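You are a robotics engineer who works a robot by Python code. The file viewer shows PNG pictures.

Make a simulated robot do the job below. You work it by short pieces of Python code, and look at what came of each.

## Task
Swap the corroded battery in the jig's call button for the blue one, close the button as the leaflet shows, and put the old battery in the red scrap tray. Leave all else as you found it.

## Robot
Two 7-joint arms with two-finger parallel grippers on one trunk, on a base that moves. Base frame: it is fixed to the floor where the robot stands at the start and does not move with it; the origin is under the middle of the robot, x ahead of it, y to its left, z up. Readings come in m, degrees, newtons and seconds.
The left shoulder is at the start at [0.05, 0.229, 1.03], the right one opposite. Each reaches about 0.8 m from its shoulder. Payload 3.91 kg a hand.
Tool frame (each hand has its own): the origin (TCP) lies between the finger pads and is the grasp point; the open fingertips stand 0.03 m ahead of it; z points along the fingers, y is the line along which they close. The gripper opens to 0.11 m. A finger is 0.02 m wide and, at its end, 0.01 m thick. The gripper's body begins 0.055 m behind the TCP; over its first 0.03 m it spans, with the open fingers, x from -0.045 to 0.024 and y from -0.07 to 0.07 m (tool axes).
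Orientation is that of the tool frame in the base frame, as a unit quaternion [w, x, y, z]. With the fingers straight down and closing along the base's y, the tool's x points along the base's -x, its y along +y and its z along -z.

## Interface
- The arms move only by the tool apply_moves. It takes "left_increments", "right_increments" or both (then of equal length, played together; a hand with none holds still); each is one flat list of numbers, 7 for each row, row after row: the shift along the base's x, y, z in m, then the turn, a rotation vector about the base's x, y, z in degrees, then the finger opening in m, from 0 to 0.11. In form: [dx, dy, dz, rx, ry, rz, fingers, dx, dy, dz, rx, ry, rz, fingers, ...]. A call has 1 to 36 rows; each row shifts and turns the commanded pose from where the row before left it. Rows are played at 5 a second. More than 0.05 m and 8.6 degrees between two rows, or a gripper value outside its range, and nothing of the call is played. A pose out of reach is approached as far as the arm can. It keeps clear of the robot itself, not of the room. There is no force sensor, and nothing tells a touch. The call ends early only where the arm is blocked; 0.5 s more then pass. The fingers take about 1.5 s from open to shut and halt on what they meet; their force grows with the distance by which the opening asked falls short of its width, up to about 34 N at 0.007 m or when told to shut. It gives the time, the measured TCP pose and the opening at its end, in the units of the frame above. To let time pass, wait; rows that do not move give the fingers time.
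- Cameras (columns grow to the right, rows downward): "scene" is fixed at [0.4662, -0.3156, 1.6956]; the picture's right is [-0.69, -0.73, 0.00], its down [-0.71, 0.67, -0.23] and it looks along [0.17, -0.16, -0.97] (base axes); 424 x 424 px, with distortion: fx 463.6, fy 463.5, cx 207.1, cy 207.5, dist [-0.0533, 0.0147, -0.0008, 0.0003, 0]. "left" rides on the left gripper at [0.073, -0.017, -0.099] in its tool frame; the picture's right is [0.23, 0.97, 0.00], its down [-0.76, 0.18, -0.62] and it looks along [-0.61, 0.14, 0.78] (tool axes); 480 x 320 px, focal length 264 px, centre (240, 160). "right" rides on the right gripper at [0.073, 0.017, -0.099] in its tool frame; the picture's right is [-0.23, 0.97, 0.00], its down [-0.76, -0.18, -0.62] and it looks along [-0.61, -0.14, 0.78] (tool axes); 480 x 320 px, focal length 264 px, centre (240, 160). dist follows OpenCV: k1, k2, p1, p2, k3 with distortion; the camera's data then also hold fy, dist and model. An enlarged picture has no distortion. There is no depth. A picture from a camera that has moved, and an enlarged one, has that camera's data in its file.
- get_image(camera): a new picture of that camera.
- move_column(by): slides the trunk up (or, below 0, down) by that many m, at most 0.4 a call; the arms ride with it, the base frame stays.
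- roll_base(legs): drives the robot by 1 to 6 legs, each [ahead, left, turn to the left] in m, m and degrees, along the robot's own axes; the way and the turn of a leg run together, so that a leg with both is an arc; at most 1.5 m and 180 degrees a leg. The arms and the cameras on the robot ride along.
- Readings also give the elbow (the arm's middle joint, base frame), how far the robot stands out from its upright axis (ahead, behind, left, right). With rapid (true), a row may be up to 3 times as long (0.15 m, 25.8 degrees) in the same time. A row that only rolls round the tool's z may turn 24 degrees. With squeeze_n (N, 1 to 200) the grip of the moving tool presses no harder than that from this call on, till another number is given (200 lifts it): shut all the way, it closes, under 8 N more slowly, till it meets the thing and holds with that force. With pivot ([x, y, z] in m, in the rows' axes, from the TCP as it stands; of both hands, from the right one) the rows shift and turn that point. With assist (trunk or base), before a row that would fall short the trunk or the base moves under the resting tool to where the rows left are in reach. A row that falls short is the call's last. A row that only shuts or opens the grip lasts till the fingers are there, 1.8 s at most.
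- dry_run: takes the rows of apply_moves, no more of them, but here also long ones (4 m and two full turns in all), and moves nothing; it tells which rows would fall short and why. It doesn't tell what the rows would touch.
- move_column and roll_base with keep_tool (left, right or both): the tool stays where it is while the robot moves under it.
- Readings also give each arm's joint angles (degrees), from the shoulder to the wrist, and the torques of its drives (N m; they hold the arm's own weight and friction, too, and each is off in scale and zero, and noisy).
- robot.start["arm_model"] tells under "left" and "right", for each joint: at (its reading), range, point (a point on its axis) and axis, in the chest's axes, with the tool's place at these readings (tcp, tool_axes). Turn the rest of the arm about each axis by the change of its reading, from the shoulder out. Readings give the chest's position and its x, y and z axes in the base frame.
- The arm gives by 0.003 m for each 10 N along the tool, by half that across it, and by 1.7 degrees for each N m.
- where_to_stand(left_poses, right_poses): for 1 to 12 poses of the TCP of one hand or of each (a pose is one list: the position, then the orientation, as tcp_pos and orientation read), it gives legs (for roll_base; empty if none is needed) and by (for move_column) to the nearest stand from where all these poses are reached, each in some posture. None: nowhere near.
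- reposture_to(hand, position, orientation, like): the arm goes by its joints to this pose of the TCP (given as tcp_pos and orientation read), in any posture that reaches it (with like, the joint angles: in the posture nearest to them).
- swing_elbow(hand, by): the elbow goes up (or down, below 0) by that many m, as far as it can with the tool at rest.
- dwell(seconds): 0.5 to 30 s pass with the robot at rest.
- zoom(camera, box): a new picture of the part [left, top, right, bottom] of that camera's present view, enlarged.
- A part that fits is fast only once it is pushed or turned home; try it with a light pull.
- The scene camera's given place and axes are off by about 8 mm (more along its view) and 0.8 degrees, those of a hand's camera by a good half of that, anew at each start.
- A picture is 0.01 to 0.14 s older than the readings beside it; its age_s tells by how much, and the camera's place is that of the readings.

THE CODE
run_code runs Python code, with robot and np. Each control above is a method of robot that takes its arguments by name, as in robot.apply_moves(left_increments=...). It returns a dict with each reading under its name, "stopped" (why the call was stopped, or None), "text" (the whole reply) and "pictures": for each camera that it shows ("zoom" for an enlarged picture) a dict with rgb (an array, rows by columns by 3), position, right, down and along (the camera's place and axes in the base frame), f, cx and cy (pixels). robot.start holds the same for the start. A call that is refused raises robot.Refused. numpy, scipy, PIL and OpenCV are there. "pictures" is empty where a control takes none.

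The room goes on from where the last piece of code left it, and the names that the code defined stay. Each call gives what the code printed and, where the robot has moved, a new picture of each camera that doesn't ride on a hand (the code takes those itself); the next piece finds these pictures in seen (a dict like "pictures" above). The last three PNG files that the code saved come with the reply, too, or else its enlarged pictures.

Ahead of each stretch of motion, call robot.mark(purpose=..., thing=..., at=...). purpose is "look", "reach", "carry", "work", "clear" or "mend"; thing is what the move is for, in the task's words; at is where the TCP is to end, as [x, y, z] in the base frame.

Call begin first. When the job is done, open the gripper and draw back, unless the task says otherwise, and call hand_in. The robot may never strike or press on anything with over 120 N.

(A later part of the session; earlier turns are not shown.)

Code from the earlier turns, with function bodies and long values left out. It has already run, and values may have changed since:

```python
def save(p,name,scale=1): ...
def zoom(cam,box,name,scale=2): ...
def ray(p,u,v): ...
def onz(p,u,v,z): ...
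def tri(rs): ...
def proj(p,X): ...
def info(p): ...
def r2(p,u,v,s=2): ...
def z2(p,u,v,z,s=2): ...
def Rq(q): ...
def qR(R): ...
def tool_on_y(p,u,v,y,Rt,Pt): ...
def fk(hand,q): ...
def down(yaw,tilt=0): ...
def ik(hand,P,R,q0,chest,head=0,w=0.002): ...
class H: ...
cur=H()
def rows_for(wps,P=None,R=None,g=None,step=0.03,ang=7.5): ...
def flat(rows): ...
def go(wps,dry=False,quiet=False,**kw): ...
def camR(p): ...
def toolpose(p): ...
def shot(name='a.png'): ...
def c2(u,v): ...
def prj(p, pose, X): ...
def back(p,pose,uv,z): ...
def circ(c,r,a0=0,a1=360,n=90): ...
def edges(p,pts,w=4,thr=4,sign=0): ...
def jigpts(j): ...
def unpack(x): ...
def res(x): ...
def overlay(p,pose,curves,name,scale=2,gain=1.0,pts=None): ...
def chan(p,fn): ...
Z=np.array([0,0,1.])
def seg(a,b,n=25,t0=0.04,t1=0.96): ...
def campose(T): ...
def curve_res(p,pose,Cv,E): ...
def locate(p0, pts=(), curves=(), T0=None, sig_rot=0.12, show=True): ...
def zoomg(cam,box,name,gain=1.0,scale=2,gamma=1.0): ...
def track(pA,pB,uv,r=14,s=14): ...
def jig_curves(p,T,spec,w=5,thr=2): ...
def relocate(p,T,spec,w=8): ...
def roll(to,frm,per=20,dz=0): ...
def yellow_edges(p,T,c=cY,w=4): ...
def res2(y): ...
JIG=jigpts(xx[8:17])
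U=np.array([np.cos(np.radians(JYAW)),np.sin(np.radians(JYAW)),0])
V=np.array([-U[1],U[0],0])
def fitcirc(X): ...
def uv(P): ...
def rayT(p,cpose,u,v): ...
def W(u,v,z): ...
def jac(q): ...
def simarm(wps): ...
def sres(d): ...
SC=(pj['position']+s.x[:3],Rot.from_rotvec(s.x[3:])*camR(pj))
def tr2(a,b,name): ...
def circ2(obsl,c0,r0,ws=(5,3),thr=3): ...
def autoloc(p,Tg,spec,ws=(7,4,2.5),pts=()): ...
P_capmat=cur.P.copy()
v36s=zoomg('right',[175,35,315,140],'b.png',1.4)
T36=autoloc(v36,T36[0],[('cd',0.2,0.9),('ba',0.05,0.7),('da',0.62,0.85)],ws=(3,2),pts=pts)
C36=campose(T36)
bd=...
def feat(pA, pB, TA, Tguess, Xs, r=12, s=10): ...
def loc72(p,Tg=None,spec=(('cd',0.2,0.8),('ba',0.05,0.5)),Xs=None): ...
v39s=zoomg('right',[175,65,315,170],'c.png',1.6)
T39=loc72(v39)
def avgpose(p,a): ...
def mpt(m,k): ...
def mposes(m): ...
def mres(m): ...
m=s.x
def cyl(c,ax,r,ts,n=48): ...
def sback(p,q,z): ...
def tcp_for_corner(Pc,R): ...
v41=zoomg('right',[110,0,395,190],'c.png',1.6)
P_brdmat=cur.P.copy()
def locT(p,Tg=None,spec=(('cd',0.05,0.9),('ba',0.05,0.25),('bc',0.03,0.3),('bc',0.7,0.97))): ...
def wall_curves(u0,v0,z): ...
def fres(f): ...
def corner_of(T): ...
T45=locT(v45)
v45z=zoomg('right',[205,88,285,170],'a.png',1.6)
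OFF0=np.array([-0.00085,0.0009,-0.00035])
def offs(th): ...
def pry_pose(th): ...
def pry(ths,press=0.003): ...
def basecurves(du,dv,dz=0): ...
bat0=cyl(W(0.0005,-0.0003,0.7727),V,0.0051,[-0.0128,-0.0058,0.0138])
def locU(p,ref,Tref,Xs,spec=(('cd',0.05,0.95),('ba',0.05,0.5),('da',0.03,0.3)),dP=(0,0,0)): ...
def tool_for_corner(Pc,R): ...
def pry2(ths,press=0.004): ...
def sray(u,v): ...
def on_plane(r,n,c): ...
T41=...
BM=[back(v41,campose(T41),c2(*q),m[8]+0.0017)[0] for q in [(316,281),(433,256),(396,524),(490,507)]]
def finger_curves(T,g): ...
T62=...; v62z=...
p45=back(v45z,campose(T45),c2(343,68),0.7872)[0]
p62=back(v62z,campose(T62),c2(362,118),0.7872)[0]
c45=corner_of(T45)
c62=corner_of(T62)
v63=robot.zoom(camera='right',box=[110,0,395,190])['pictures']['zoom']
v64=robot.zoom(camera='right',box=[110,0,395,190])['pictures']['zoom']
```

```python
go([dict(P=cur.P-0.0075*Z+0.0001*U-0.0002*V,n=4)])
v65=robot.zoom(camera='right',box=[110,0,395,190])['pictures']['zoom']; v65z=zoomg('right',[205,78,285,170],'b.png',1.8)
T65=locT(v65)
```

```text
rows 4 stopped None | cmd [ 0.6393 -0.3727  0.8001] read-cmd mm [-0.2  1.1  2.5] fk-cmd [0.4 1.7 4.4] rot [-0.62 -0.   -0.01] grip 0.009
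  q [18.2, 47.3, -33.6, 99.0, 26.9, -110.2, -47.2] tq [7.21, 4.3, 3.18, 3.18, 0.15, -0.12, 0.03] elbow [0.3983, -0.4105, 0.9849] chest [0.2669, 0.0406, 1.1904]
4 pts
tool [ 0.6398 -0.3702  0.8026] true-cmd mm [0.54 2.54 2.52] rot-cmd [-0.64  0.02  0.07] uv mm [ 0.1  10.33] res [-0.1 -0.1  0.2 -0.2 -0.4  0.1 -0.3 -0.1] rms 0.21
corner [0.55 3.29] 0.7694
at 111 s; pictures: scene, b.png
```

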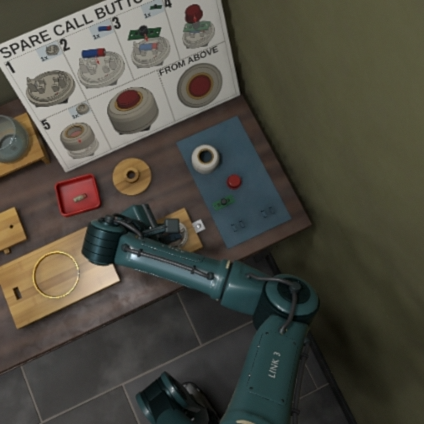

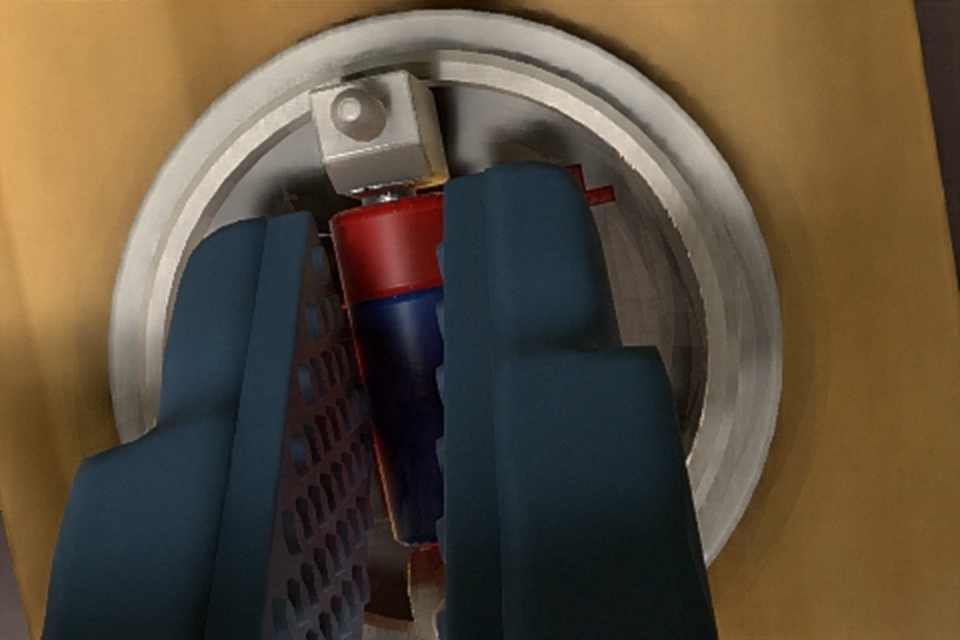

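```python
P_seat=cur.P+0.003*Z
go([dict(P=cur.P+0.0063*Z,n=2)])
v66=robot.zoom(camera='right',box=[110,0,395,190])['pictures']['zoom']; v66z=zoomg('right',[205,78,285,170],'b.png',1.8)
T66=locT(v66)
for q in [(349,108),(321,157),(590,195),(110,350)]: print(q,track(v65z,v66z,q,r=16,s=12))
```

```text
rows 2 stopped None | cmd [ 0.6393 -0.3727  0.8064] read-cmd mm [-1.3  2.2 -0.7] fk-cmd [-1.   2.8  1.2] rot [-0.35  0.05  0.05] grip 0.009
  q [18.1, 47.6, -33.3, 99.8, 27.5, -110.7, -47.2] tq [10.53, 6.1, 5.5, 3.8, -0.41, -0.4, -0.04] elbow [0.3965, -0.4127, 0.9873] chest [0.267, 0.0404, 1.1903]
4 pts
tool [ 0.6387 -0.3695  0.8054] true-cmd mm [-0.57  3.21 -1.04] rot-cmd [-0.29  0.08  0.16] uv mm [-1.16 10.63] res [-0.2  0.   0.4 -0.3 -0.4 -0.1 -0.3 -0.3] rms 0.17
corner [-0.79  3.77] 0.7721
(349, 108) ((np.float64(353.72609400749207), np.float64(106.55489039421082)), 0.969869077205658)
(321, 157) ((np.float64(322.146811529994), np.float64(156.49930039048195)), 0.9786859154701233)
(590, 195) ((np.float64(589.3260787725449), np.float64(195.1958776563406)), 0.8250100612640381)
(110, 350) ((np.float64(101.38512030243874), np.float64(352.4398952424526)), 0.9872756004333496)
at 112 s; pictures: scene, b.png
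```

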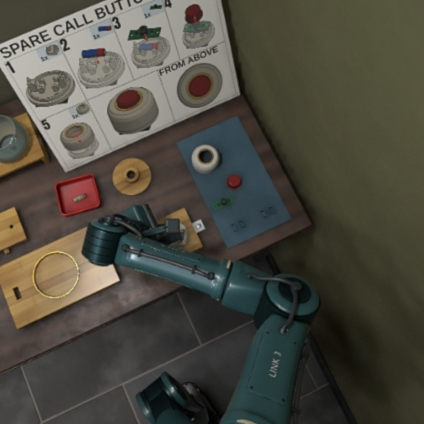

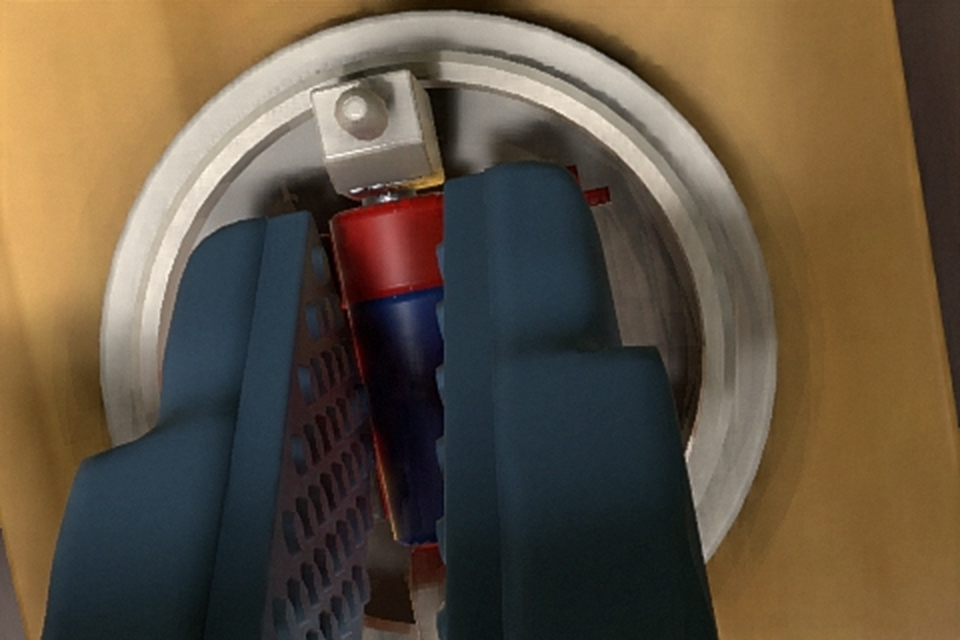

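```python
go([dict(P=P_seat+0.0003*U-0.001*Z,n=2)])
robot.mark(purpose='clear',thing="blue battery",at=list(map(float,P_seat+0.025*Z)))
go([dict(P=P_seat+0.0003*U,n=1),dict(g=0.022,n=1)])
v67=robot.zoom(camera='right',box=[110,0,395,190])['pictures']['zoom']; v67z=zoomg('right',[205,88,285,170],'a.png',1.8)
T67=locT(v67)
overlay(v67z,campose(T67),[np.vstack(bat0)]+basecurves(0.0004,-0.0003),'b.png',gain=1.8);
```

```text
rows 2 stopped None | cmd [ 0.6396 -0.3728  0.8021] read-cmd mm [-0.2  1.2  0.8] fk-cmd [-0.1  1.2  2.8] rot [-0.44  0.13 -0.06] grip 0.009
  q [18.2, 47.4, -33.5, 99.0, 27.1, -110.2, -47.3] tq [9.35, 5.02, 4.4, 2.87, -0.42, -0.14, 0.01] elbow [0.396, -0.409, 0.9874] chest [0.2668, 0.0406, 1.1904]
rows 2 stopped None | cmd [ 0.6396 -0.3728  0.8031] read-cmd mm [-0.9  0.7  0.6] fk-cmd [-1.3  1.4  1. ] rot [-0.53  0.06 -0.03] grip 0.022
  q [18.0, 47.5, -33.5, 99.2, 27.2, -110.2, -47.3] tq [9.67, 6.14, 5.21, 3.94, -0.47, -0.31, -0.05] elbow [0.3976, -0.4102, 0.9881] chest [0.2671, 0.0403, 1.1903]
4 pts
tool [ 0.6391 -0.3711  0.8024] true-cmd mm [-0.45  1.73 -0.68] rot-cmd [-0.44  0.12  0.08] uv mm [-0.29  9.25] res [-0.2  0.   0.  -0.2 -0.4 -0.1 -0.2 -0.3] rms 0.13
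corner [0.07 2.31] 0.7692
at 113 s; pictures: scene, a.png, b.png
```

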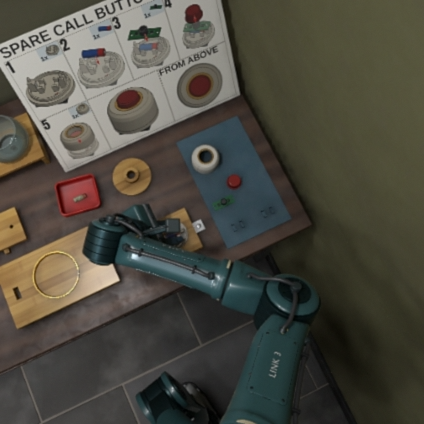

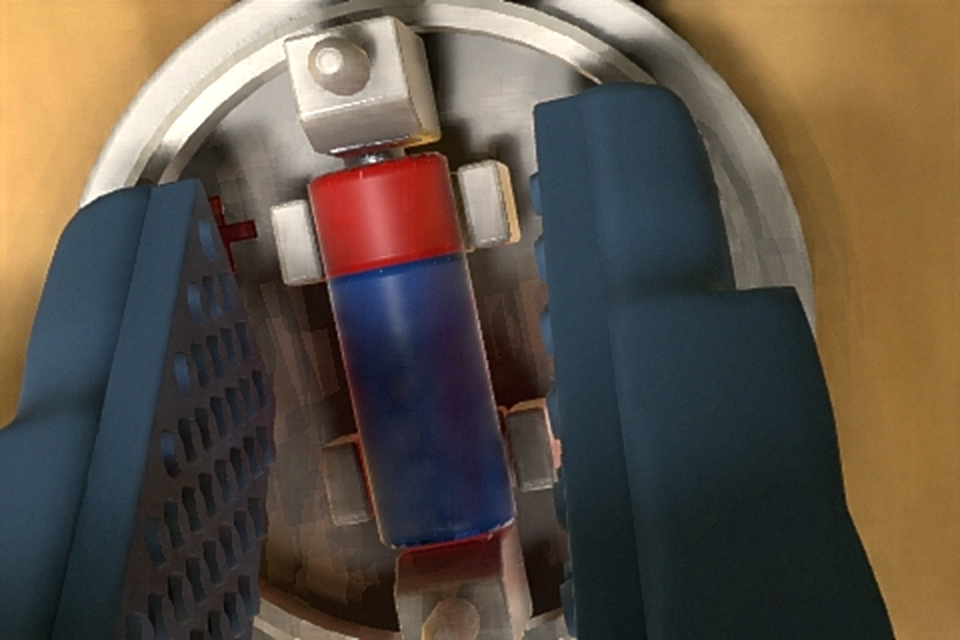

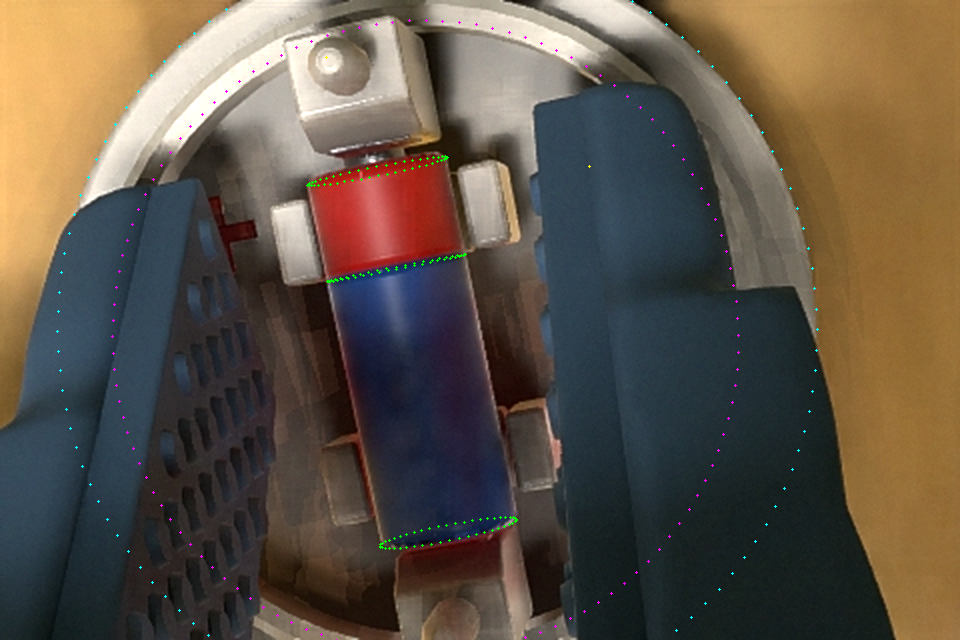

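```python
robot.mark(purpose='reach',thing="circuit board",at=list(map(float,P_brdmat)))
go([dict(P=cur.P+0.022*Z,n=2),dict(P=W(0.004,-0.012,0.836),R=down(72.5,16),n=2),dict(P=W(0.009,-0.05,0.828),R=down(72.6,1),g=0.026,n=2)])
v68=zoomg('right',[110,40,395,230],'a.png',1.4); v68z=zoomg('right',[215,140,295,215],'b.png',1.6)
```

```text
rows 6 stopped None | cmd [ 0.6299 -0.4303  0.828 ] read-cmd mm [2.3 0.8 0.7] fk-cmd [ 2.7 -0.6  1. ] rot [-0.14  0.03  0.15] grip 0.0301
  q [0.2, 59.8, -5.3, 97.9, 58.3, -90.1, -63.5] tq [8.54, 8.67, 5.97, 2.91, -0.2, -0.14, 0.04] elbow [0.3346, -0.4566, 1.0337] chest [0.2671, 0.0386, 1.1886]
at 115 s; pictures: scene, a.png, b.png
```

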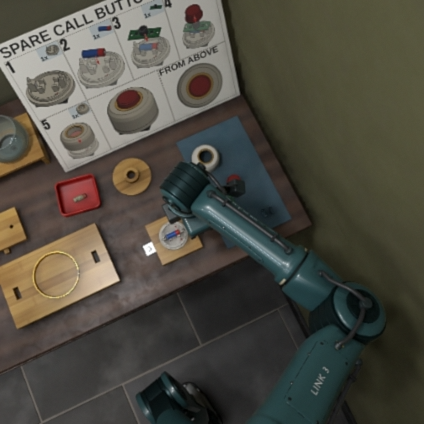

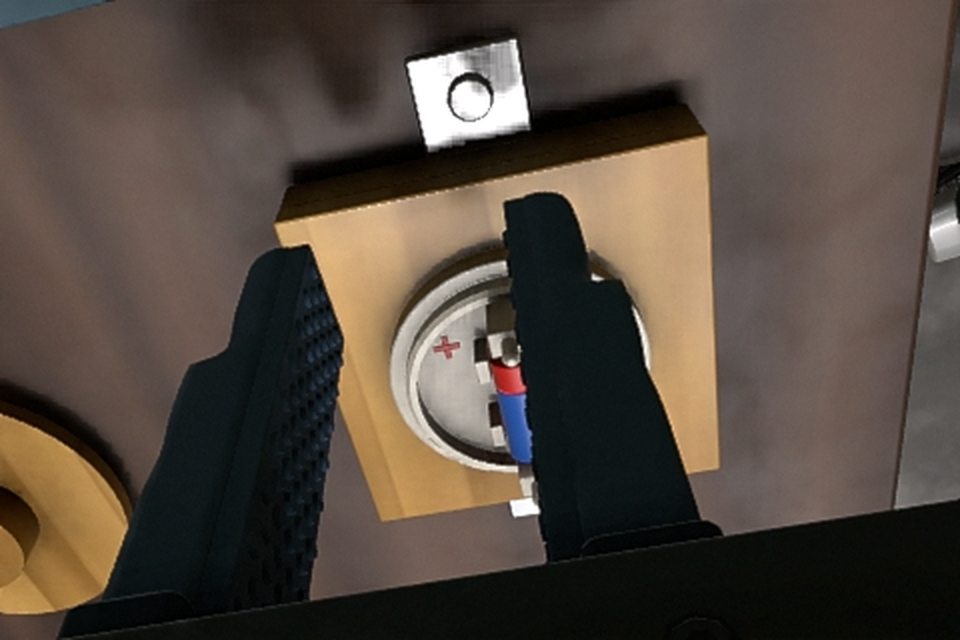

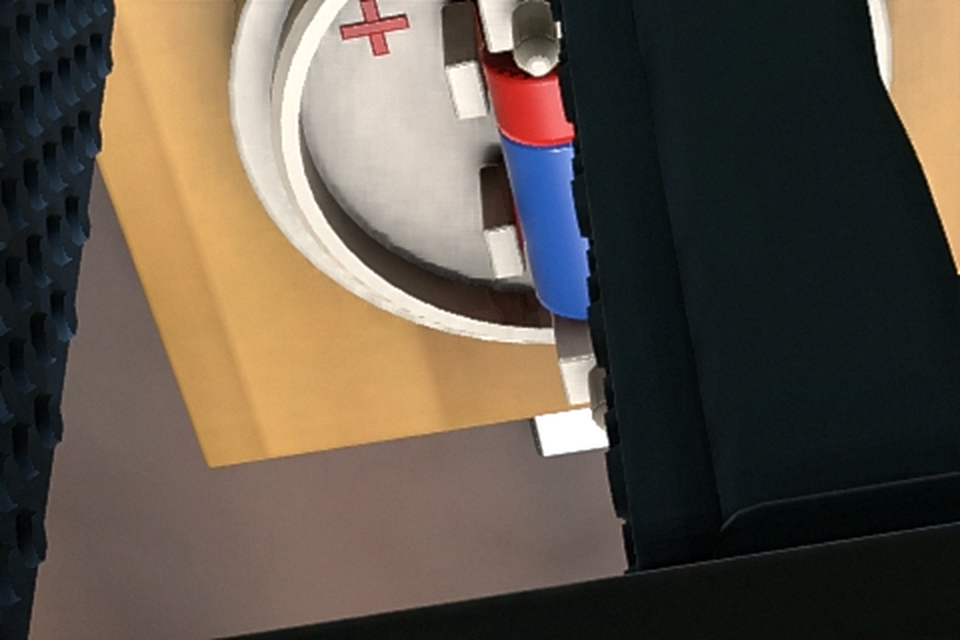

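```python
pts=[(v68,JIG['b'],(273,224)),(v68,JIG['c'],(708,135)),(v68,JIG['d'],(720,468)),(v68z,JIG['a'],(210,467)),(v68,JIG['t2'],(405,62)),(v68,JIG['t1'],(517,39))]
T68=locate(v68,pts)
pin67=back(v67z,campose(T67),c2(329,61),0.7872)[0]; print(uv(pin67))
X,e=tri([rayT(v67z,campose(T67),329,61),rayT(v68z,campose(T68),538,66)]); print('pin',uv(X),X[2],e)
X,e=tri([rayT(v67z,campose(T67),286,285),rayT(v68z,campose(T68),459,119)]); print('wallA',uv(X),X[2],e)
X,e=tri([rayT(v67z,campose(T67),334,525),rayT(v68z,campose(T68),496,278)]); print('wallB',uv(X),X[2],e)
bat1=cyl(W(0.0005,-0.0005,0.7727),V,0.0051,[-0.0128,-0.0058,0.0138])
overlay(v68z,campose(T68),[np.vstack(bat1),wall_curves(0.00035,-0.0002,0.773)],'b.png',gain=1.3);
```

```text
tool [ 0.6325 -0.4298  0.8295] true-cmd mm [2.63 0.47 1.47] rot-cmd [-0.15 -0.02  0.17] uv mm [ 11.36 -48.75] res [ 1.   0.1 -0.8  0.1 -0.8  0.2  0.2  0.5  1.  -0.4 -0.8 -2. ] rms 0.69
[  0.27 -19.64]
pin [  0.43 -19.82] 0.7857372665133072 [0.0001, 0.0001]
wallA [ 8.65 -6.44] 0.772311490536007 [0.0001, 0.0001]
wallB [ 8.67 11.48] 0.7725156747370383 [0.0001, 0.0001]
at 115 s; pictures: b.png
```

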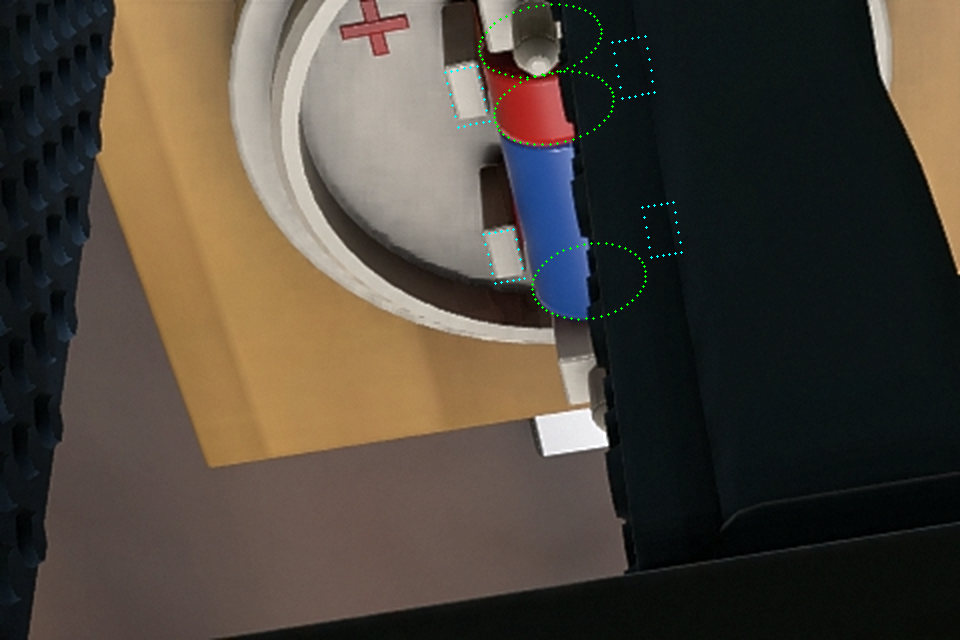

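```python
Pb=W(0.0230,-0.1252,0.7752)
go([dict(P=W(0.018,-0.105,0.812),R=down(72.45),n=2),dict(P=Pb+0.018*Z-OFF0,n=1),dict(P=Pb-OFF0,g=0.026,n=3)])
v69=zoomg('right',[110,0,395,190],'a.png',1.6); r69=cur.a
Tg=(cur.P+OFF0,toolpose(v69)[1])
pts=feat(v41,v69,T41,Tg,BM[:3]+[W(0.0232,-0.1442,m[8]+0.0017),W(0.0232,-0.105,m[8]+0.0017),mpt(m,(1,0,1,1,1)),mpt(m,(1,0,-1,0,1))],s=22); print(len(pts))
T69=locate(v69,pts,T0=Tg); print(avgpose(v69,r69)[0])
```

```text
rows 6 stopped None | cmd [ 0.6211 -0.5071  0.7755] read-cmd mm [0.6 0.8 0. ] fk-cmd [ 0.7  0.4 -0.1] rot [-0.23  0.12  0.14] grip 0.0259
  q [-0.6, 59.1, -5.1, 80.0, 59.8, -80.1, -79.0] tq [7.19, 10.24, 6.23, 3.28, -0.19, -0.08, 0.0] elbow [0.3347, -0.4527, 1.0284] chest [0.2671, 0.0386, 1.1886]
6
tool [ 0.6223 -0.5063  0.7765] true-cmd mm [1.23 0.78 0.94] rot-cmd [-0.34  0.16  0.23] uv mm [  25.02 -124.68] res [ 0.  -0.2 -0.3  0.1 -0.1 -0.3  0.1 -0.3  0.5  0.2 -0.1  0.4] rms 0.23
[ 0.6219 -0.5055  0.7757]
at 117 s; pictures: scene, a.png
```

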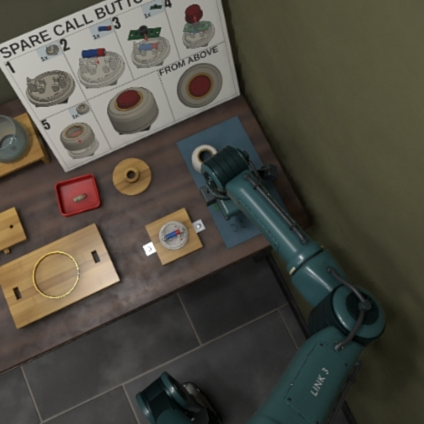

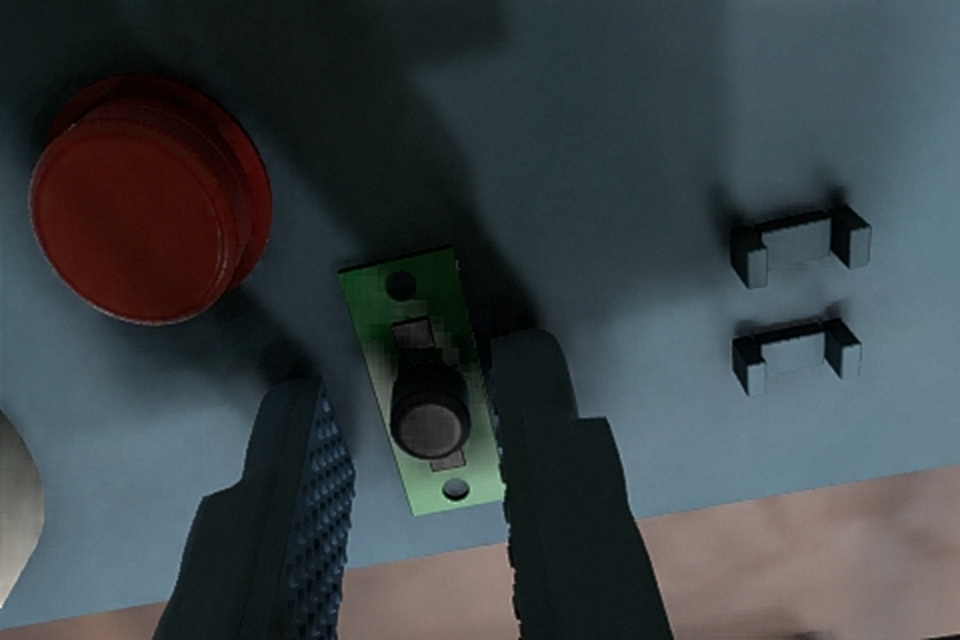

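```python
go([dict(P=cur.P-0.0019*U-0.0006*V-0.0008*Z,g=0.021),dict(g=0.0)],squeeze_n=12)
v70=zoomg('right',[110,0,395,190],'a.png',1.6); r70=cur.a
Tg=(T69[0]-0.0019*U-0.0006*V-0.0008*Z,toolpose(v70)[1])
WP=[mpt(m,k) for k in [(1,0,1,1,1),(1,0,-1,0,1),(-1,0,1,1,1),(-1,0,-1,1,1)]]
pts=feat(v69,v70,T69,Tg,WP+[W(0.038,-0.175,0.745),W(0.053,-0.151,0.755)],s=14); print(len(pts))
T70=locate(v70,pts,T0=Tg)
robot.mark(purpose='carry',thing="circuit board",at=list(map(float,W(0,0,0.816))))
go([dict(P=cur.P+0.015*Z,n=2),dict(P=W(0.019,-0.10,0.825),n=2),dict(P=W(0.004,-0.022,0.84),n=3),dict(P=W(0.0005,-0.0015,0.835),n=1),dict(P=W(0.0005,-0.0015,0.826),n=2)])
v71=zoomg('right',[110,0,395,190],'b.png',1.4); v71s=zoomg('right',[175,55,315,170],'c.png',1.8)
T71=loc72(v71)
```

```text
rows 2 stopped None | cmd [ 0.6191 -0.5071  0.7747] read-cmd mm [-1.9  1.1  0.3] fk-cmd [-0.2  0.6 -0.2] rot [0.02 0.16 0.14] grip 0.012
  q [-1.6, 59.3, -4.6, 80.4, 60.2, -79.7, -79.0] tq [7.64, 10.43, 5.99, 2.8, -0.08, -0.13, 0.01] elbow [0.3318, -0.458, 1.0266] chest [0.2671, 0.0386, 1.1886]
5
tool [ 0.62   -0.506   0.7756] true-cmd mm [0.9  1.14 0.85] rot-cmd [-0.12  0.12  0.27] uv mm [  22.69 -125.04] res [-0.   0.2 -0.4 -0.1  0.  -0.4  0.3  0.4  0.  -0.1] rms 0.2
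rows 10 stopped None | cmd [ 0.6366 -0.3815  0.826 ] read-cmd mm [-1.1  2.1 -0.8] fk-cmd [-1.5  0.4 -2.3] rot [-0.14  0.18  0.14] grip 0.012
  q [2.7, 56.3, -9.8, 103.0, 55.7, -92.0, -56.8] tq [7.67, 7.45, 5.87, 2.97, -0.14, -0.01, -0.06] elbow [0.3403, -0.4469, 1.0166] chest [0.2671, 0.0386, 1.189]
3 pts
tool [ 0.635  -0.3796  0.8244] true-cmd mm [-1.59  1.97 -1.63] rot-cmd [-0.19  0.14  0.26] uv mm [-1.61 -0.11] res [ 0.  -0.1 -0.2 -0.  -0.3  0.2] rms 0.17
at 121 s; pictures: scene, a.png, b.png, c.png
```

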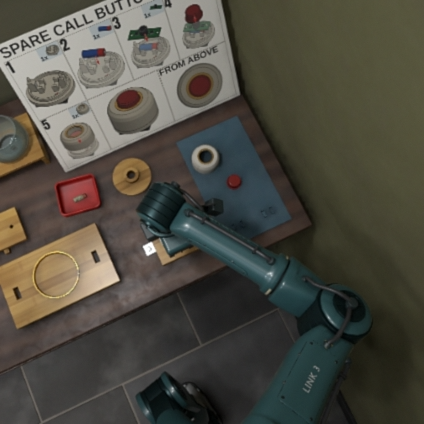

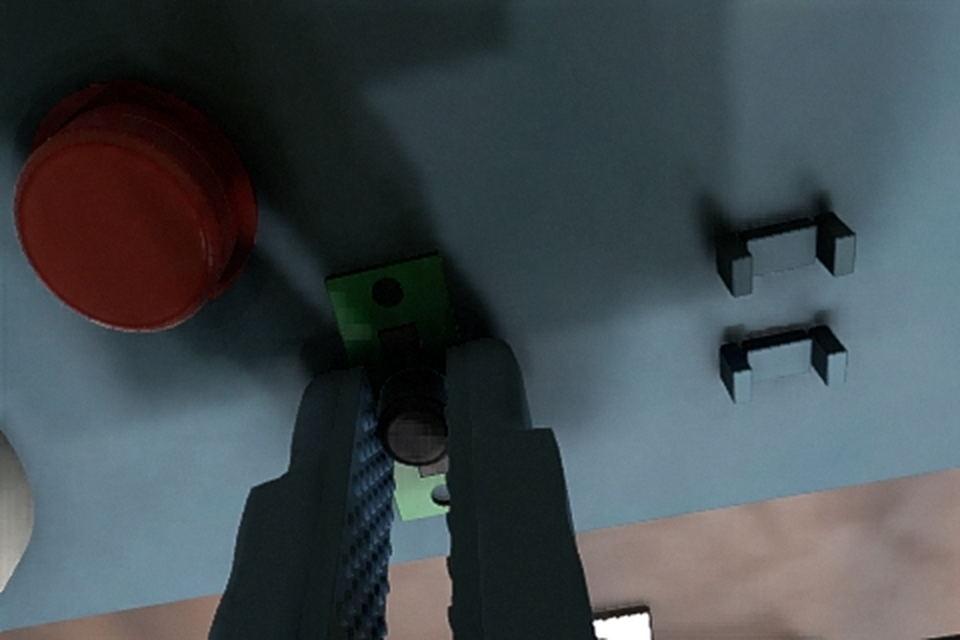

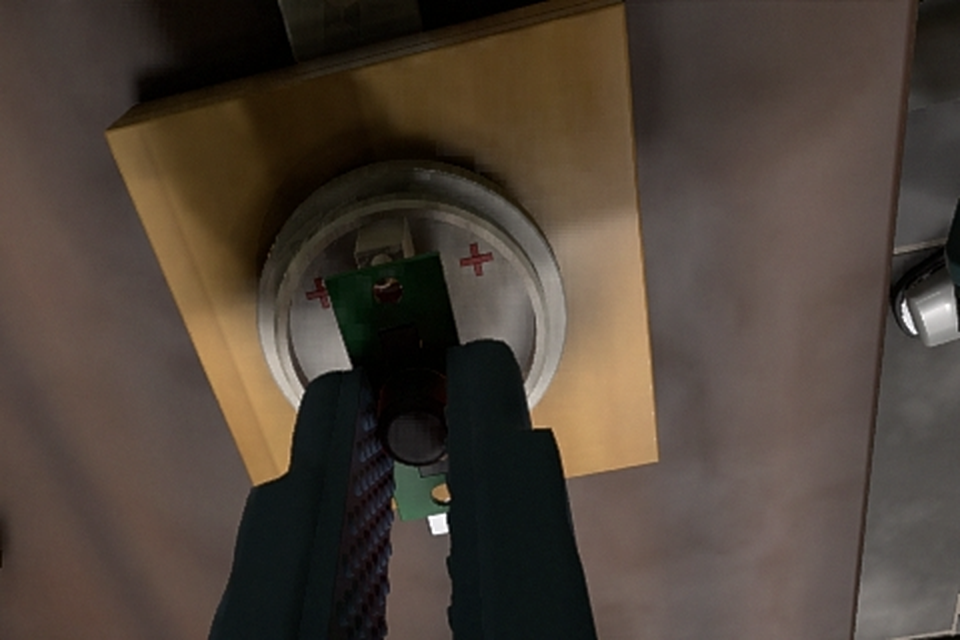

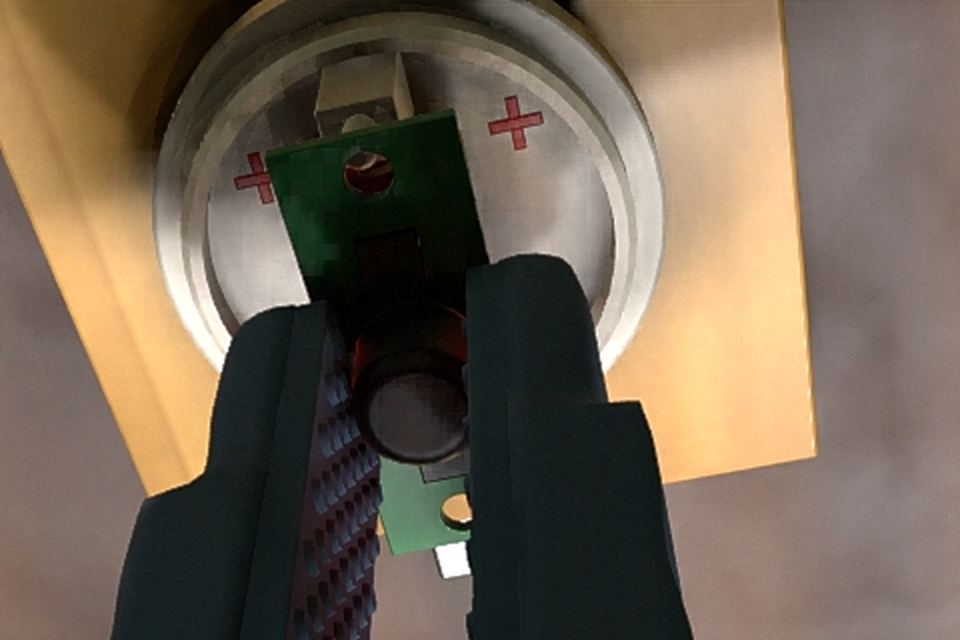

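```python
def basepose(p,T,qn,qf):
    a_=back(p,campose(T),c2(*qn),0.7636)[0]; b_=back(p,campose(T),c2(*qf),0.7636)[0]; d=(b_-a_)/np.linalg.norm(b_-a_); n=np.cross(Z,d)
    cen=(a_+b_)/2+0.0104*n; print('base',uv(cen),'yaw',np.degrees(np.arctan2(n[1],n[0])),'plus dist',np.linalg.norm(b_-a_)); return cen,n
basepose(v36s,T36,(540,213),(274,268)); print('  board then',uv(np.mean(bd,0)),'holes',uv(back(v36s,C36,c2(381,218),0.7818)[0]),uv(back(v36s,C36,c2(463,565),0.7818)[0]))
basepose(v71s,T71,(516,123),(261,179))
for dz in (0.0326,0.0334,0.0342):
    hs=[back(v71s,campose(T71),c2(*q),T71[0][2]-dz)[0] for q in [(369,172),(461,511),(265,153),(455,112),(391,556)]]
    print(dz,[uv(h) for h in hs],'hole dist',np.linalg.norm(hs[0]-hs[1]),'len',np.linalg.norm(hs[4]-hs[2]),'yaw',np.degrees(np.arctan2(*(hs[4]-hs[2])[1::-1])))
hs=[back(v39s,campose(T39),c2(*q),T39[0][2]-0.0326)[0] for q in [(357,126),(457,496),(243,101),(452,55),(383,543)]]
print('before',[uv(h) for h in hs],'hole dist',np.linalg.norm(hs[0]-hs[1]),'len',np.linalg.norm(hs[4]-hs[2]),'yaw',np.degrees(np.arctan2(*(hs[4]-hs[2])[1::-1])), 'tool',uv(T39[0]))
```

```text
base [ 0.02 -0.5 ] yaw 72.53905534363795 plus dist 0.029197394907593086
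  board then [ 0.28 -0.56] holes [ -0.02 -20.05] [-0.17 18.99]
base [ 0.11 -0.95] yaw 72.37943792914274 plus dist 0.02910452379983669
0.0326 [array([ -1.36, -20.57]), array([-1.52, 18.51]), array([  7.42, -24.37]), array([-10.26, -24.32]), array([ 7.31, 22.77])] hole dist 0.03907918107843742 len 0.04713961828769434 yaw 72.34285442212628
0.0334 [array([ -1.25, -20.26]), array([-1.4 , 19.07]), array([  7.58, -24.08]), array([-10.2 , -24.02]), array([ 7.48, 23.35])] hole dist 0.039321571818229824 len 0.047432004326371846 yaw 72.34285442212635
0.0342 [array([ -1.13, -19.94]), array([-1.29, 19.62]), array([  7.75, -23.79]), array([-10.14, -23.73]), array([ 7.65, 23.94])] hole dist 0.03956396255802223 len 0.04772439036504945 yaw 72.34285442212632
before [array([  1.31, -20.12]), array([ 1.18, 18.78]), array([  9.99, -24.24]), array([ -7.74, -24.3 ]), array([ 9.67, 22.85])] hole dist 0.03889698425351542 len 0.047085962367160804 yaw 72.6078179056688 tool [0.81 0.43]
at 121 s; pictures: none, as the robot has not moved
```

```python
go([dict(P=cur.P+0.0011*U-0.002*Z,n=2)])
v72=robot.zoom(camera='right',box=[110,0,395,190])['pictures']['zoom']; v72s=zoomg('right',[175,55,315,170],'c.png',1.8)
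T72=loc72(v72,Tg=(T71[0]+0.0014*U-0.002*Z,toolpose(v72)[1]))
hs=[back(v72s,campose(T72),c2(*q),T72[0][2]-0.033)[0] for q in [(369,172),(461,511)]]; print([uv(h) for h in hs],uv(np.mean(hs,0)))
```

```text
rows 2 stopped None | cmd [ 0.6376 -0.3819  0.824 ] read-cmd mm [-0.2  1.4 -2.2] fk-cmd [-1.7  0.2 -1.4] rot [0.02 0.16 0.14] grip 0.012
  q [2.8, 56.2, -9.9, 102.7, 55.6, -91.8, -57.0] tq [8.74, 7.75, 5.56, 3.24, -0.11, -0.08, -0.08] elbow [0.3433, -0.4469, 1.0124] chest [0.2672, 0.0386, 1.189]
3 pts
tool [ 0.6354 -0.3805  0.823 ] true-cmd mm [-2.23  1.41 -1.  ] rot-cmd [-0.09  0.08  0.26] uv mm [-0.96 -0.84] res [ 0.2 -0.1 -0.3 -0.  -0.1  0.2] rms 0.23
[array([ -0.64, -21.09]), array([-0.79, 18.15])] [-0.71 -1.47]
at 121 s; pictures: scene, c.png
```

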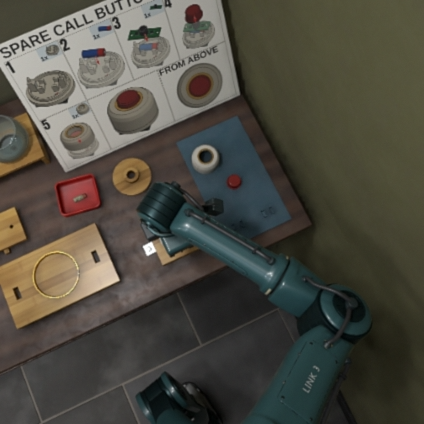

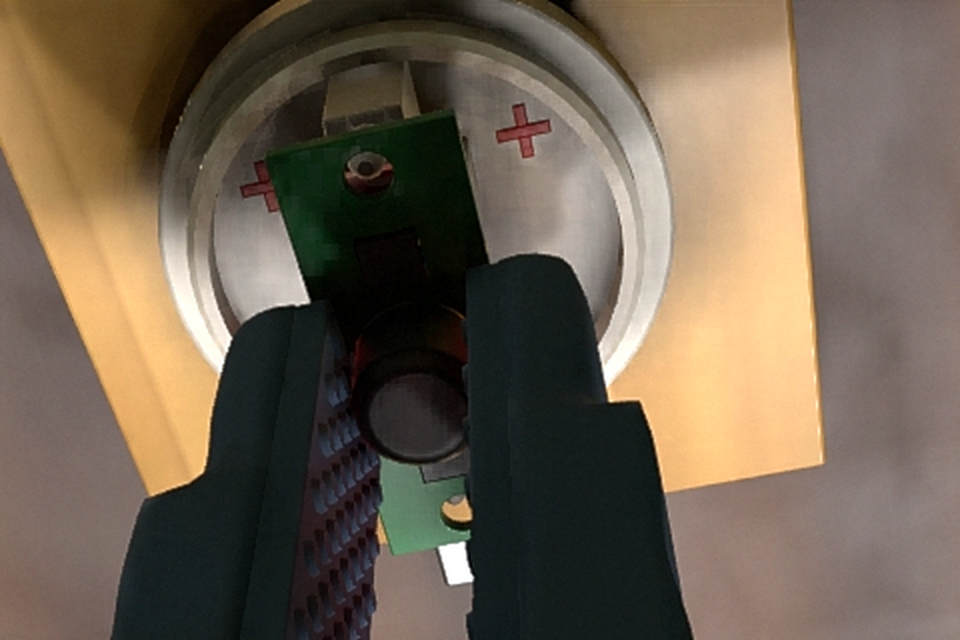

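```python
robot.mark(purpose='work',thing="circuit board",at=list(map(float,cur.P-0.009*Z)))
P1=cur.P+0.0007*U+0.0004*V
go([dict(P=P1-0.0008*Z,n=1),dict(P=P1-0.0092*Z,n=5)])
v73=robot.zoom(camera='right',box=[110,0,395,190])['pictures']['zoom']; v73s=zoomg('right',[175,55,315,170],'c.png',1.8)
T73=loc72(v73,Tg=(T72[0]+0.0007*U-0.008*Z,toolpose(v73)[1]))
```

```text
rows 6 stopped None | cmd [ 0.6384 -0.3817  0.8148] read-cmd mm [-1.4 -0.6  0.5] fk-cmd [-0.8 -0.1 -0.8] rot [0.02 0.16 0.14] grip 0.012
  q [3.2, 55.4, -10.8, 101.3, 54.8, -90.9, -57.6] tq [7.71, 7.38, 5.45, 2.82, -0.38, 0.1, -0.01] elbow [0.3413, -0.444, 1.0129] chest [0.267, 0.0387, 1.189]
2 pts
tool [ 0.6375 -0.3811  0.8151] true-cmd mm [-0.91  0.61  0.29] rot-cmd [-0.11  0.11  0.2 ] uv mm [ 1.25 -0.79] res [ 0.1 -0.1 -0.2  0. ] rms 0.2
at 123 s; pictures: scene, c.png
```

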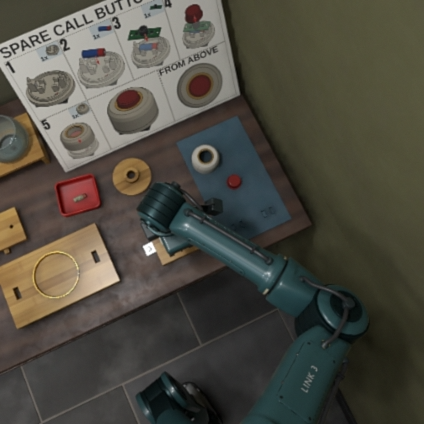

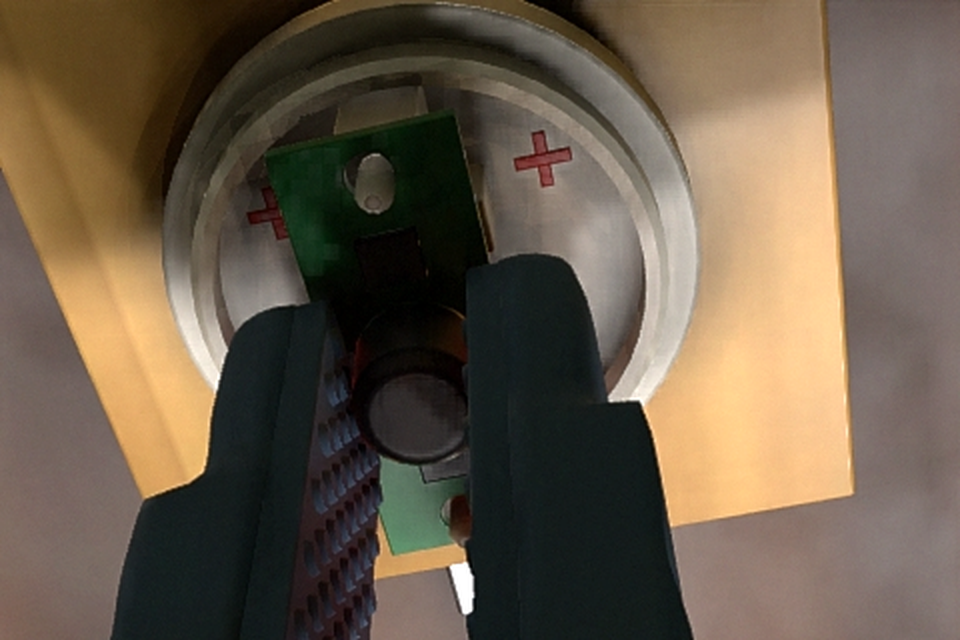

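```python
go([dict(P=cur.P-0.0006*U-0.0012*Z,n=1)])
robot.mark(purpose='clear',thing="circuit board",at=list(map(float,cur.P+0.025*Z)))
go([dict(g=0.026,n=1)])
v74=robot.zoom(camera='right',box=[110,0,395,190])['pictures']['zoom']; v74s=zoomg('right',[175,55,315,170],'c.png',1.8)
T74=loc72(v74,Tg=(T73[0]-0.0006*U-0.001*Z,toolpose(v74)[1]))
robot.mark(purpose='reach',thing="red cap",at=list(map(float,P_capmat)))
Pc=P_capmat+0.0027*Z
go([dict(P=cur.P+0.02*Z,n=2),dict(P=W(0.012,-0.04,0.838),g=0.034),dict(P=W(0.045,-0.145,0.815),R=down(72),g=0.042),dict(P=Pc+0.02*Z,n=1),dict(P=Pc,n=3)])
v75=zoomg('right',[110,0,395,190],'a.png',1.6); r75=cur.a
sj5=zoomg('scene',[150,208,200,258],'b.png',1.3)
```

```text
rows 1 stopped None | cmd [ 0.6378 -0.3815  0.8136] read-cmd mm [0.3 0.4 0.9] fk-cmd [-1.2 -0.7 -0.5] rot [0.09 0.07 0.14] grip 0.012
  q [2.9, 55.5, -10.7, 101.3, 54.9, -90.7, -57.7] tq [7.16, 8.91, 5.87, 3.0, -0.36, -0.2, -0.1] elbow [0.3418, -0.4446, 1.0137] chest [0.2671, 0.0388, 1.189]
rows 1 stopped None | cmd [ 0.6378 -0.3815  0.8136] read-cmd mm [-0.9  0.7 -0.8] fk-cmd [-0.8 -0.4 -0.9] rot [0.02 0.16 0.14] grip 0.0258
  q [2.9, 55.4, -10.7, 101.3, 54.8, -90.6, -57.7] tq [7.71, 8.48, 6.25, 3.52, 0.0, -0.06, -0.06] elbow [0.3418, -0.4446, 1.0137] chest [0.2671, 0.0386, 1.189]
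3 pts
tool [ 0.6365 -0.3812  0.8134] true-cmd mm [-1.35  0.29 -0.24] rot-cmd [-0.07  0.07  0.16] uv mm [ 0.32 -1.24] res [ 0.2 -0.2 -0.   0.  -0.   0.1] rms 0.18
rows 12 stopped None | cmd [ 0.6357 -0.553   0.7765] read-cmd mm [ 0.1  1.2 -1.5] fk-cmd [ 0.8  2.1 -0.9] rot [-0.32  0.05  0.34] grip 0.0424
  q [9.0, 58.1, -8.0, 66.5, 59.7, -80.0, -88.5] tq [8.92, 11.1, 5.34, 2.55, -0.14, -0.08, -0.05] elbow [0.3609, -0.4518, 1.0269] chest [0.2668, 0.0401, 1.1885]
at 127 s; pictures: scene, c.png, a.png, b.png
```

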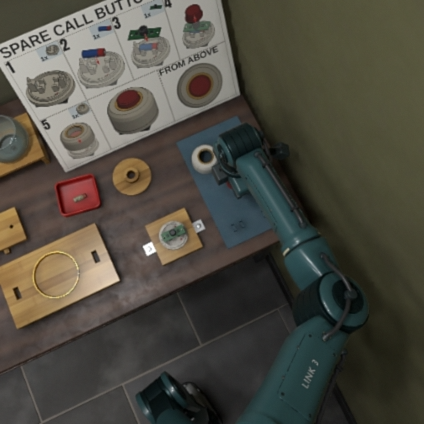

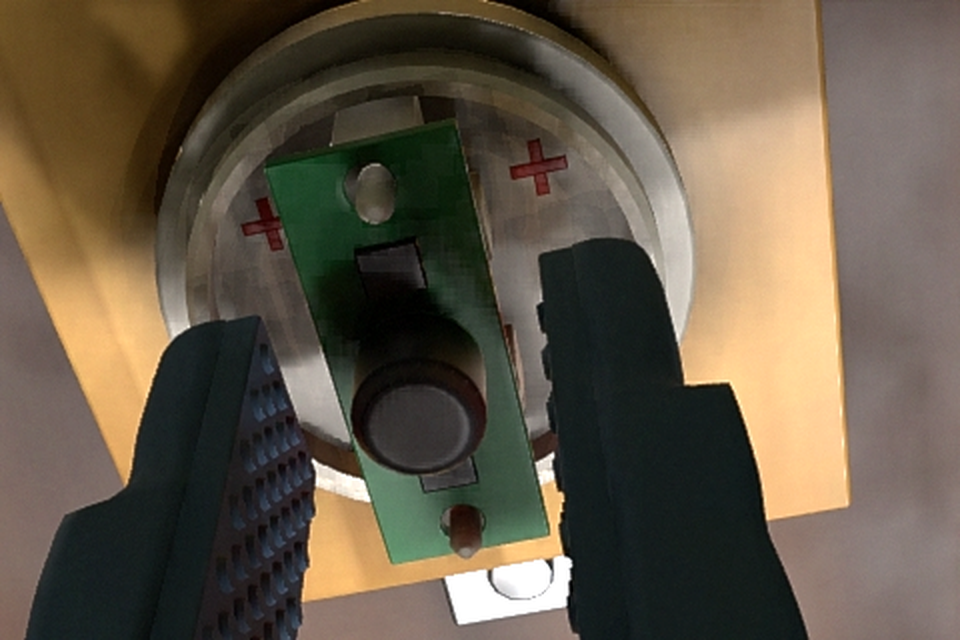

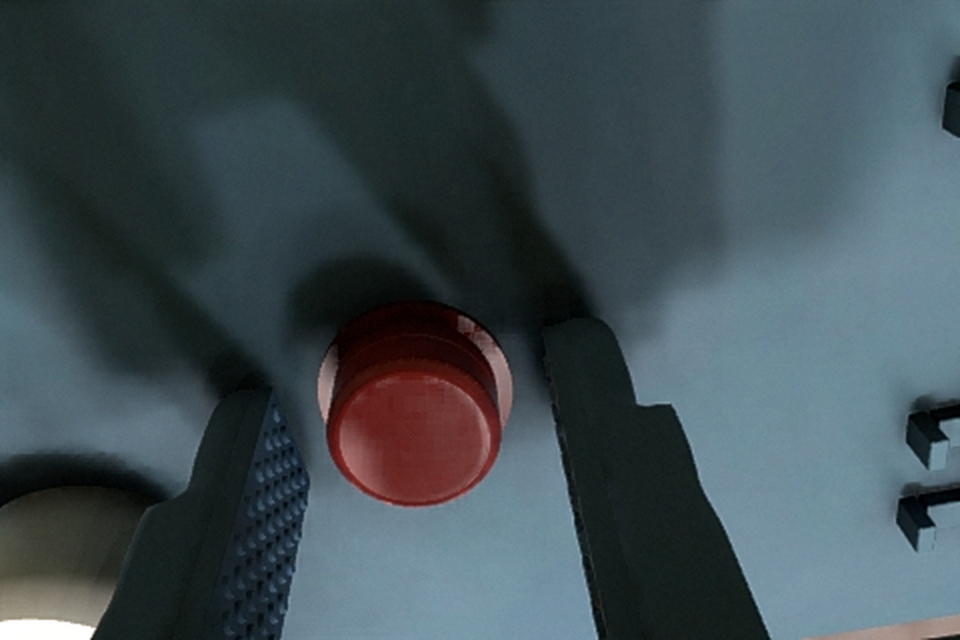

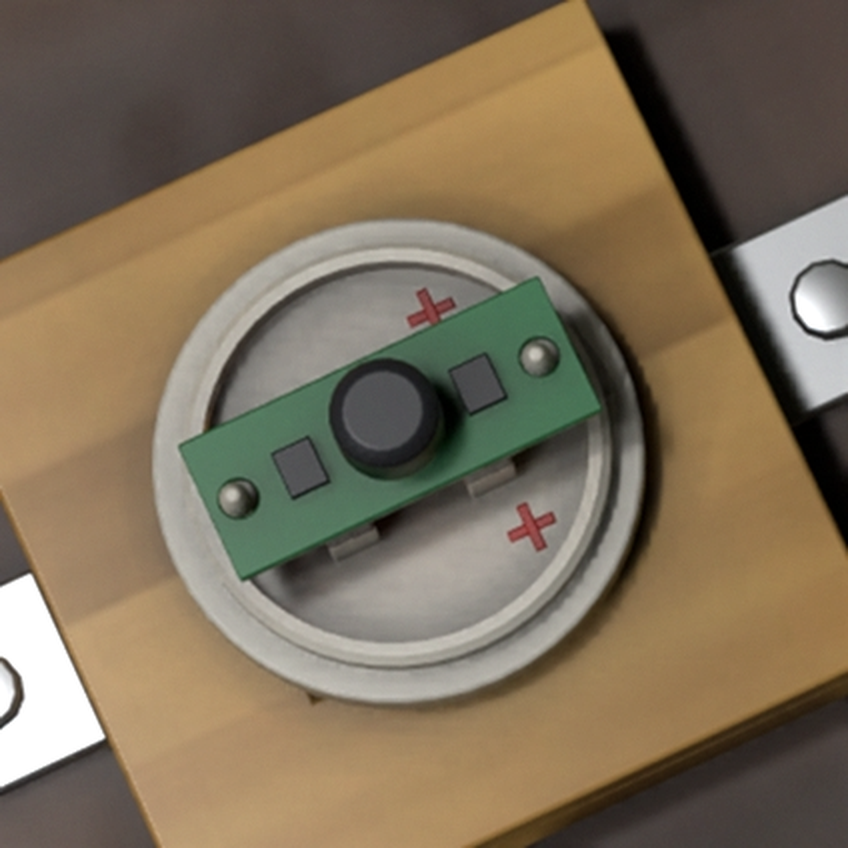

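```python
C74=campose(T74)
bdn=[tr2((sj5,SC,540,277),(v74s,C74,264,167),'fr'),tr2((sj5,SC,603,410),(v74s,C74,457,123),'nr'),tr2((sj5,SC,243,581),(v74s,C74,551,537),'nl'),tr2((sj5,SC,179,447),(v74s,C74,390,565),'fl')]
BOSS=np.mean(bdn,0); print('board centre',uv(BOSS),BOSS[2])
go([dict(P=cur.P+0.0005*U-0.0003*V,g=0.033),dict(g=0.0)],squeeze_n=10)
v76=zoomg('right',[110,0,395,190],'a.png',1.6)
robot.mark(purpose='carry',thing="red cap",at=list(map(float,W(0.001,-0.001,0.821))))
Pa=W(uv(BOSS)[0]/1e3+0.0002,uv(BOSS)[1]/1e3,0.8345)-np.array([-0.0014,0.0012,-0.001])
go([dict(P=cur.P+0.025*Z,n=2),dict(P=W(0.043,-0.135,0.83),n=2),dict(P=W(0.008,-0.025,0.85),n=4),dict(P=Pa+0.01*Z,n=1),dict(P=Pa,n=2)])
v77=zoomg('right',[110,0,395,190],'b.png',1.4); v77s=zoomg('right',[175,55,315,170],'c.png',1.8)
T77=loc72(v77,Xs=[JIG['b'],JIG['d'],JIG['t4']])
```

```text
fr [  9.83 -24.48] 0.7815 [0.0002, 0.0002]
nr [ -8.05 -24.64] 0.7818 [0.0004, 0.0004]
nl [-8.34 22.07] 0.7822 [0.0002, 0.0002]
fl [ 9.64 22.43] 0.7815 [0.0001, 0.0001]
board centre [ 0.77 -1.16] 0.7817480325089575
rows 2 stopped None | cmd [ 0.6361 -0.5534  0.7765] read-cmd mm [0.  1.4 0.3] fk-cmd [ 0.3  2.2 -0.1] rot [-0.41 -0.02  0.34] grip 0.0266
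  q [8.9, 58.2, -7.9, 66.6, 59.8, -80.0, -88.6] tq [8.31, 10.79, 5.12, 3.26, -0.09, -0.11, -0.01] elbow [0.3605, -0.4533, 1.028] chest [0.2668, 0.0401, 1.1885]
rows 11 stopped None | cmd [ 0.6385 -0.3826  0.8355] read-cmd mm [-0.   1.4  0.4] fk-cmd [1.3 1.  0.8] rot [-0.32  0.05  0.34] grip 0.0266
  q [4.1, 56.8, -9.5, 103.5, 56.6, -93.7, -56.1] tq [8.04, 8.15, 5.88, 3.24, -0.11, -0.04, -0.06] elbow [0.3469, -0.4492, 1.02] chest [0.268, 0.0387, 1.1893]
2 pts
tool [ 0.6387 -0.3807  0.8368] true-cmd mm [0.15 1.84 1.27] rot-cmd [-0.29 -0.09  0.24] uv mm [ 2.25 -0.08] res [ 0.7 -0.1 -0.1 -0.3] rms 0.19
at 131 s; pictures: scene, a.png, b.png, c.png
```

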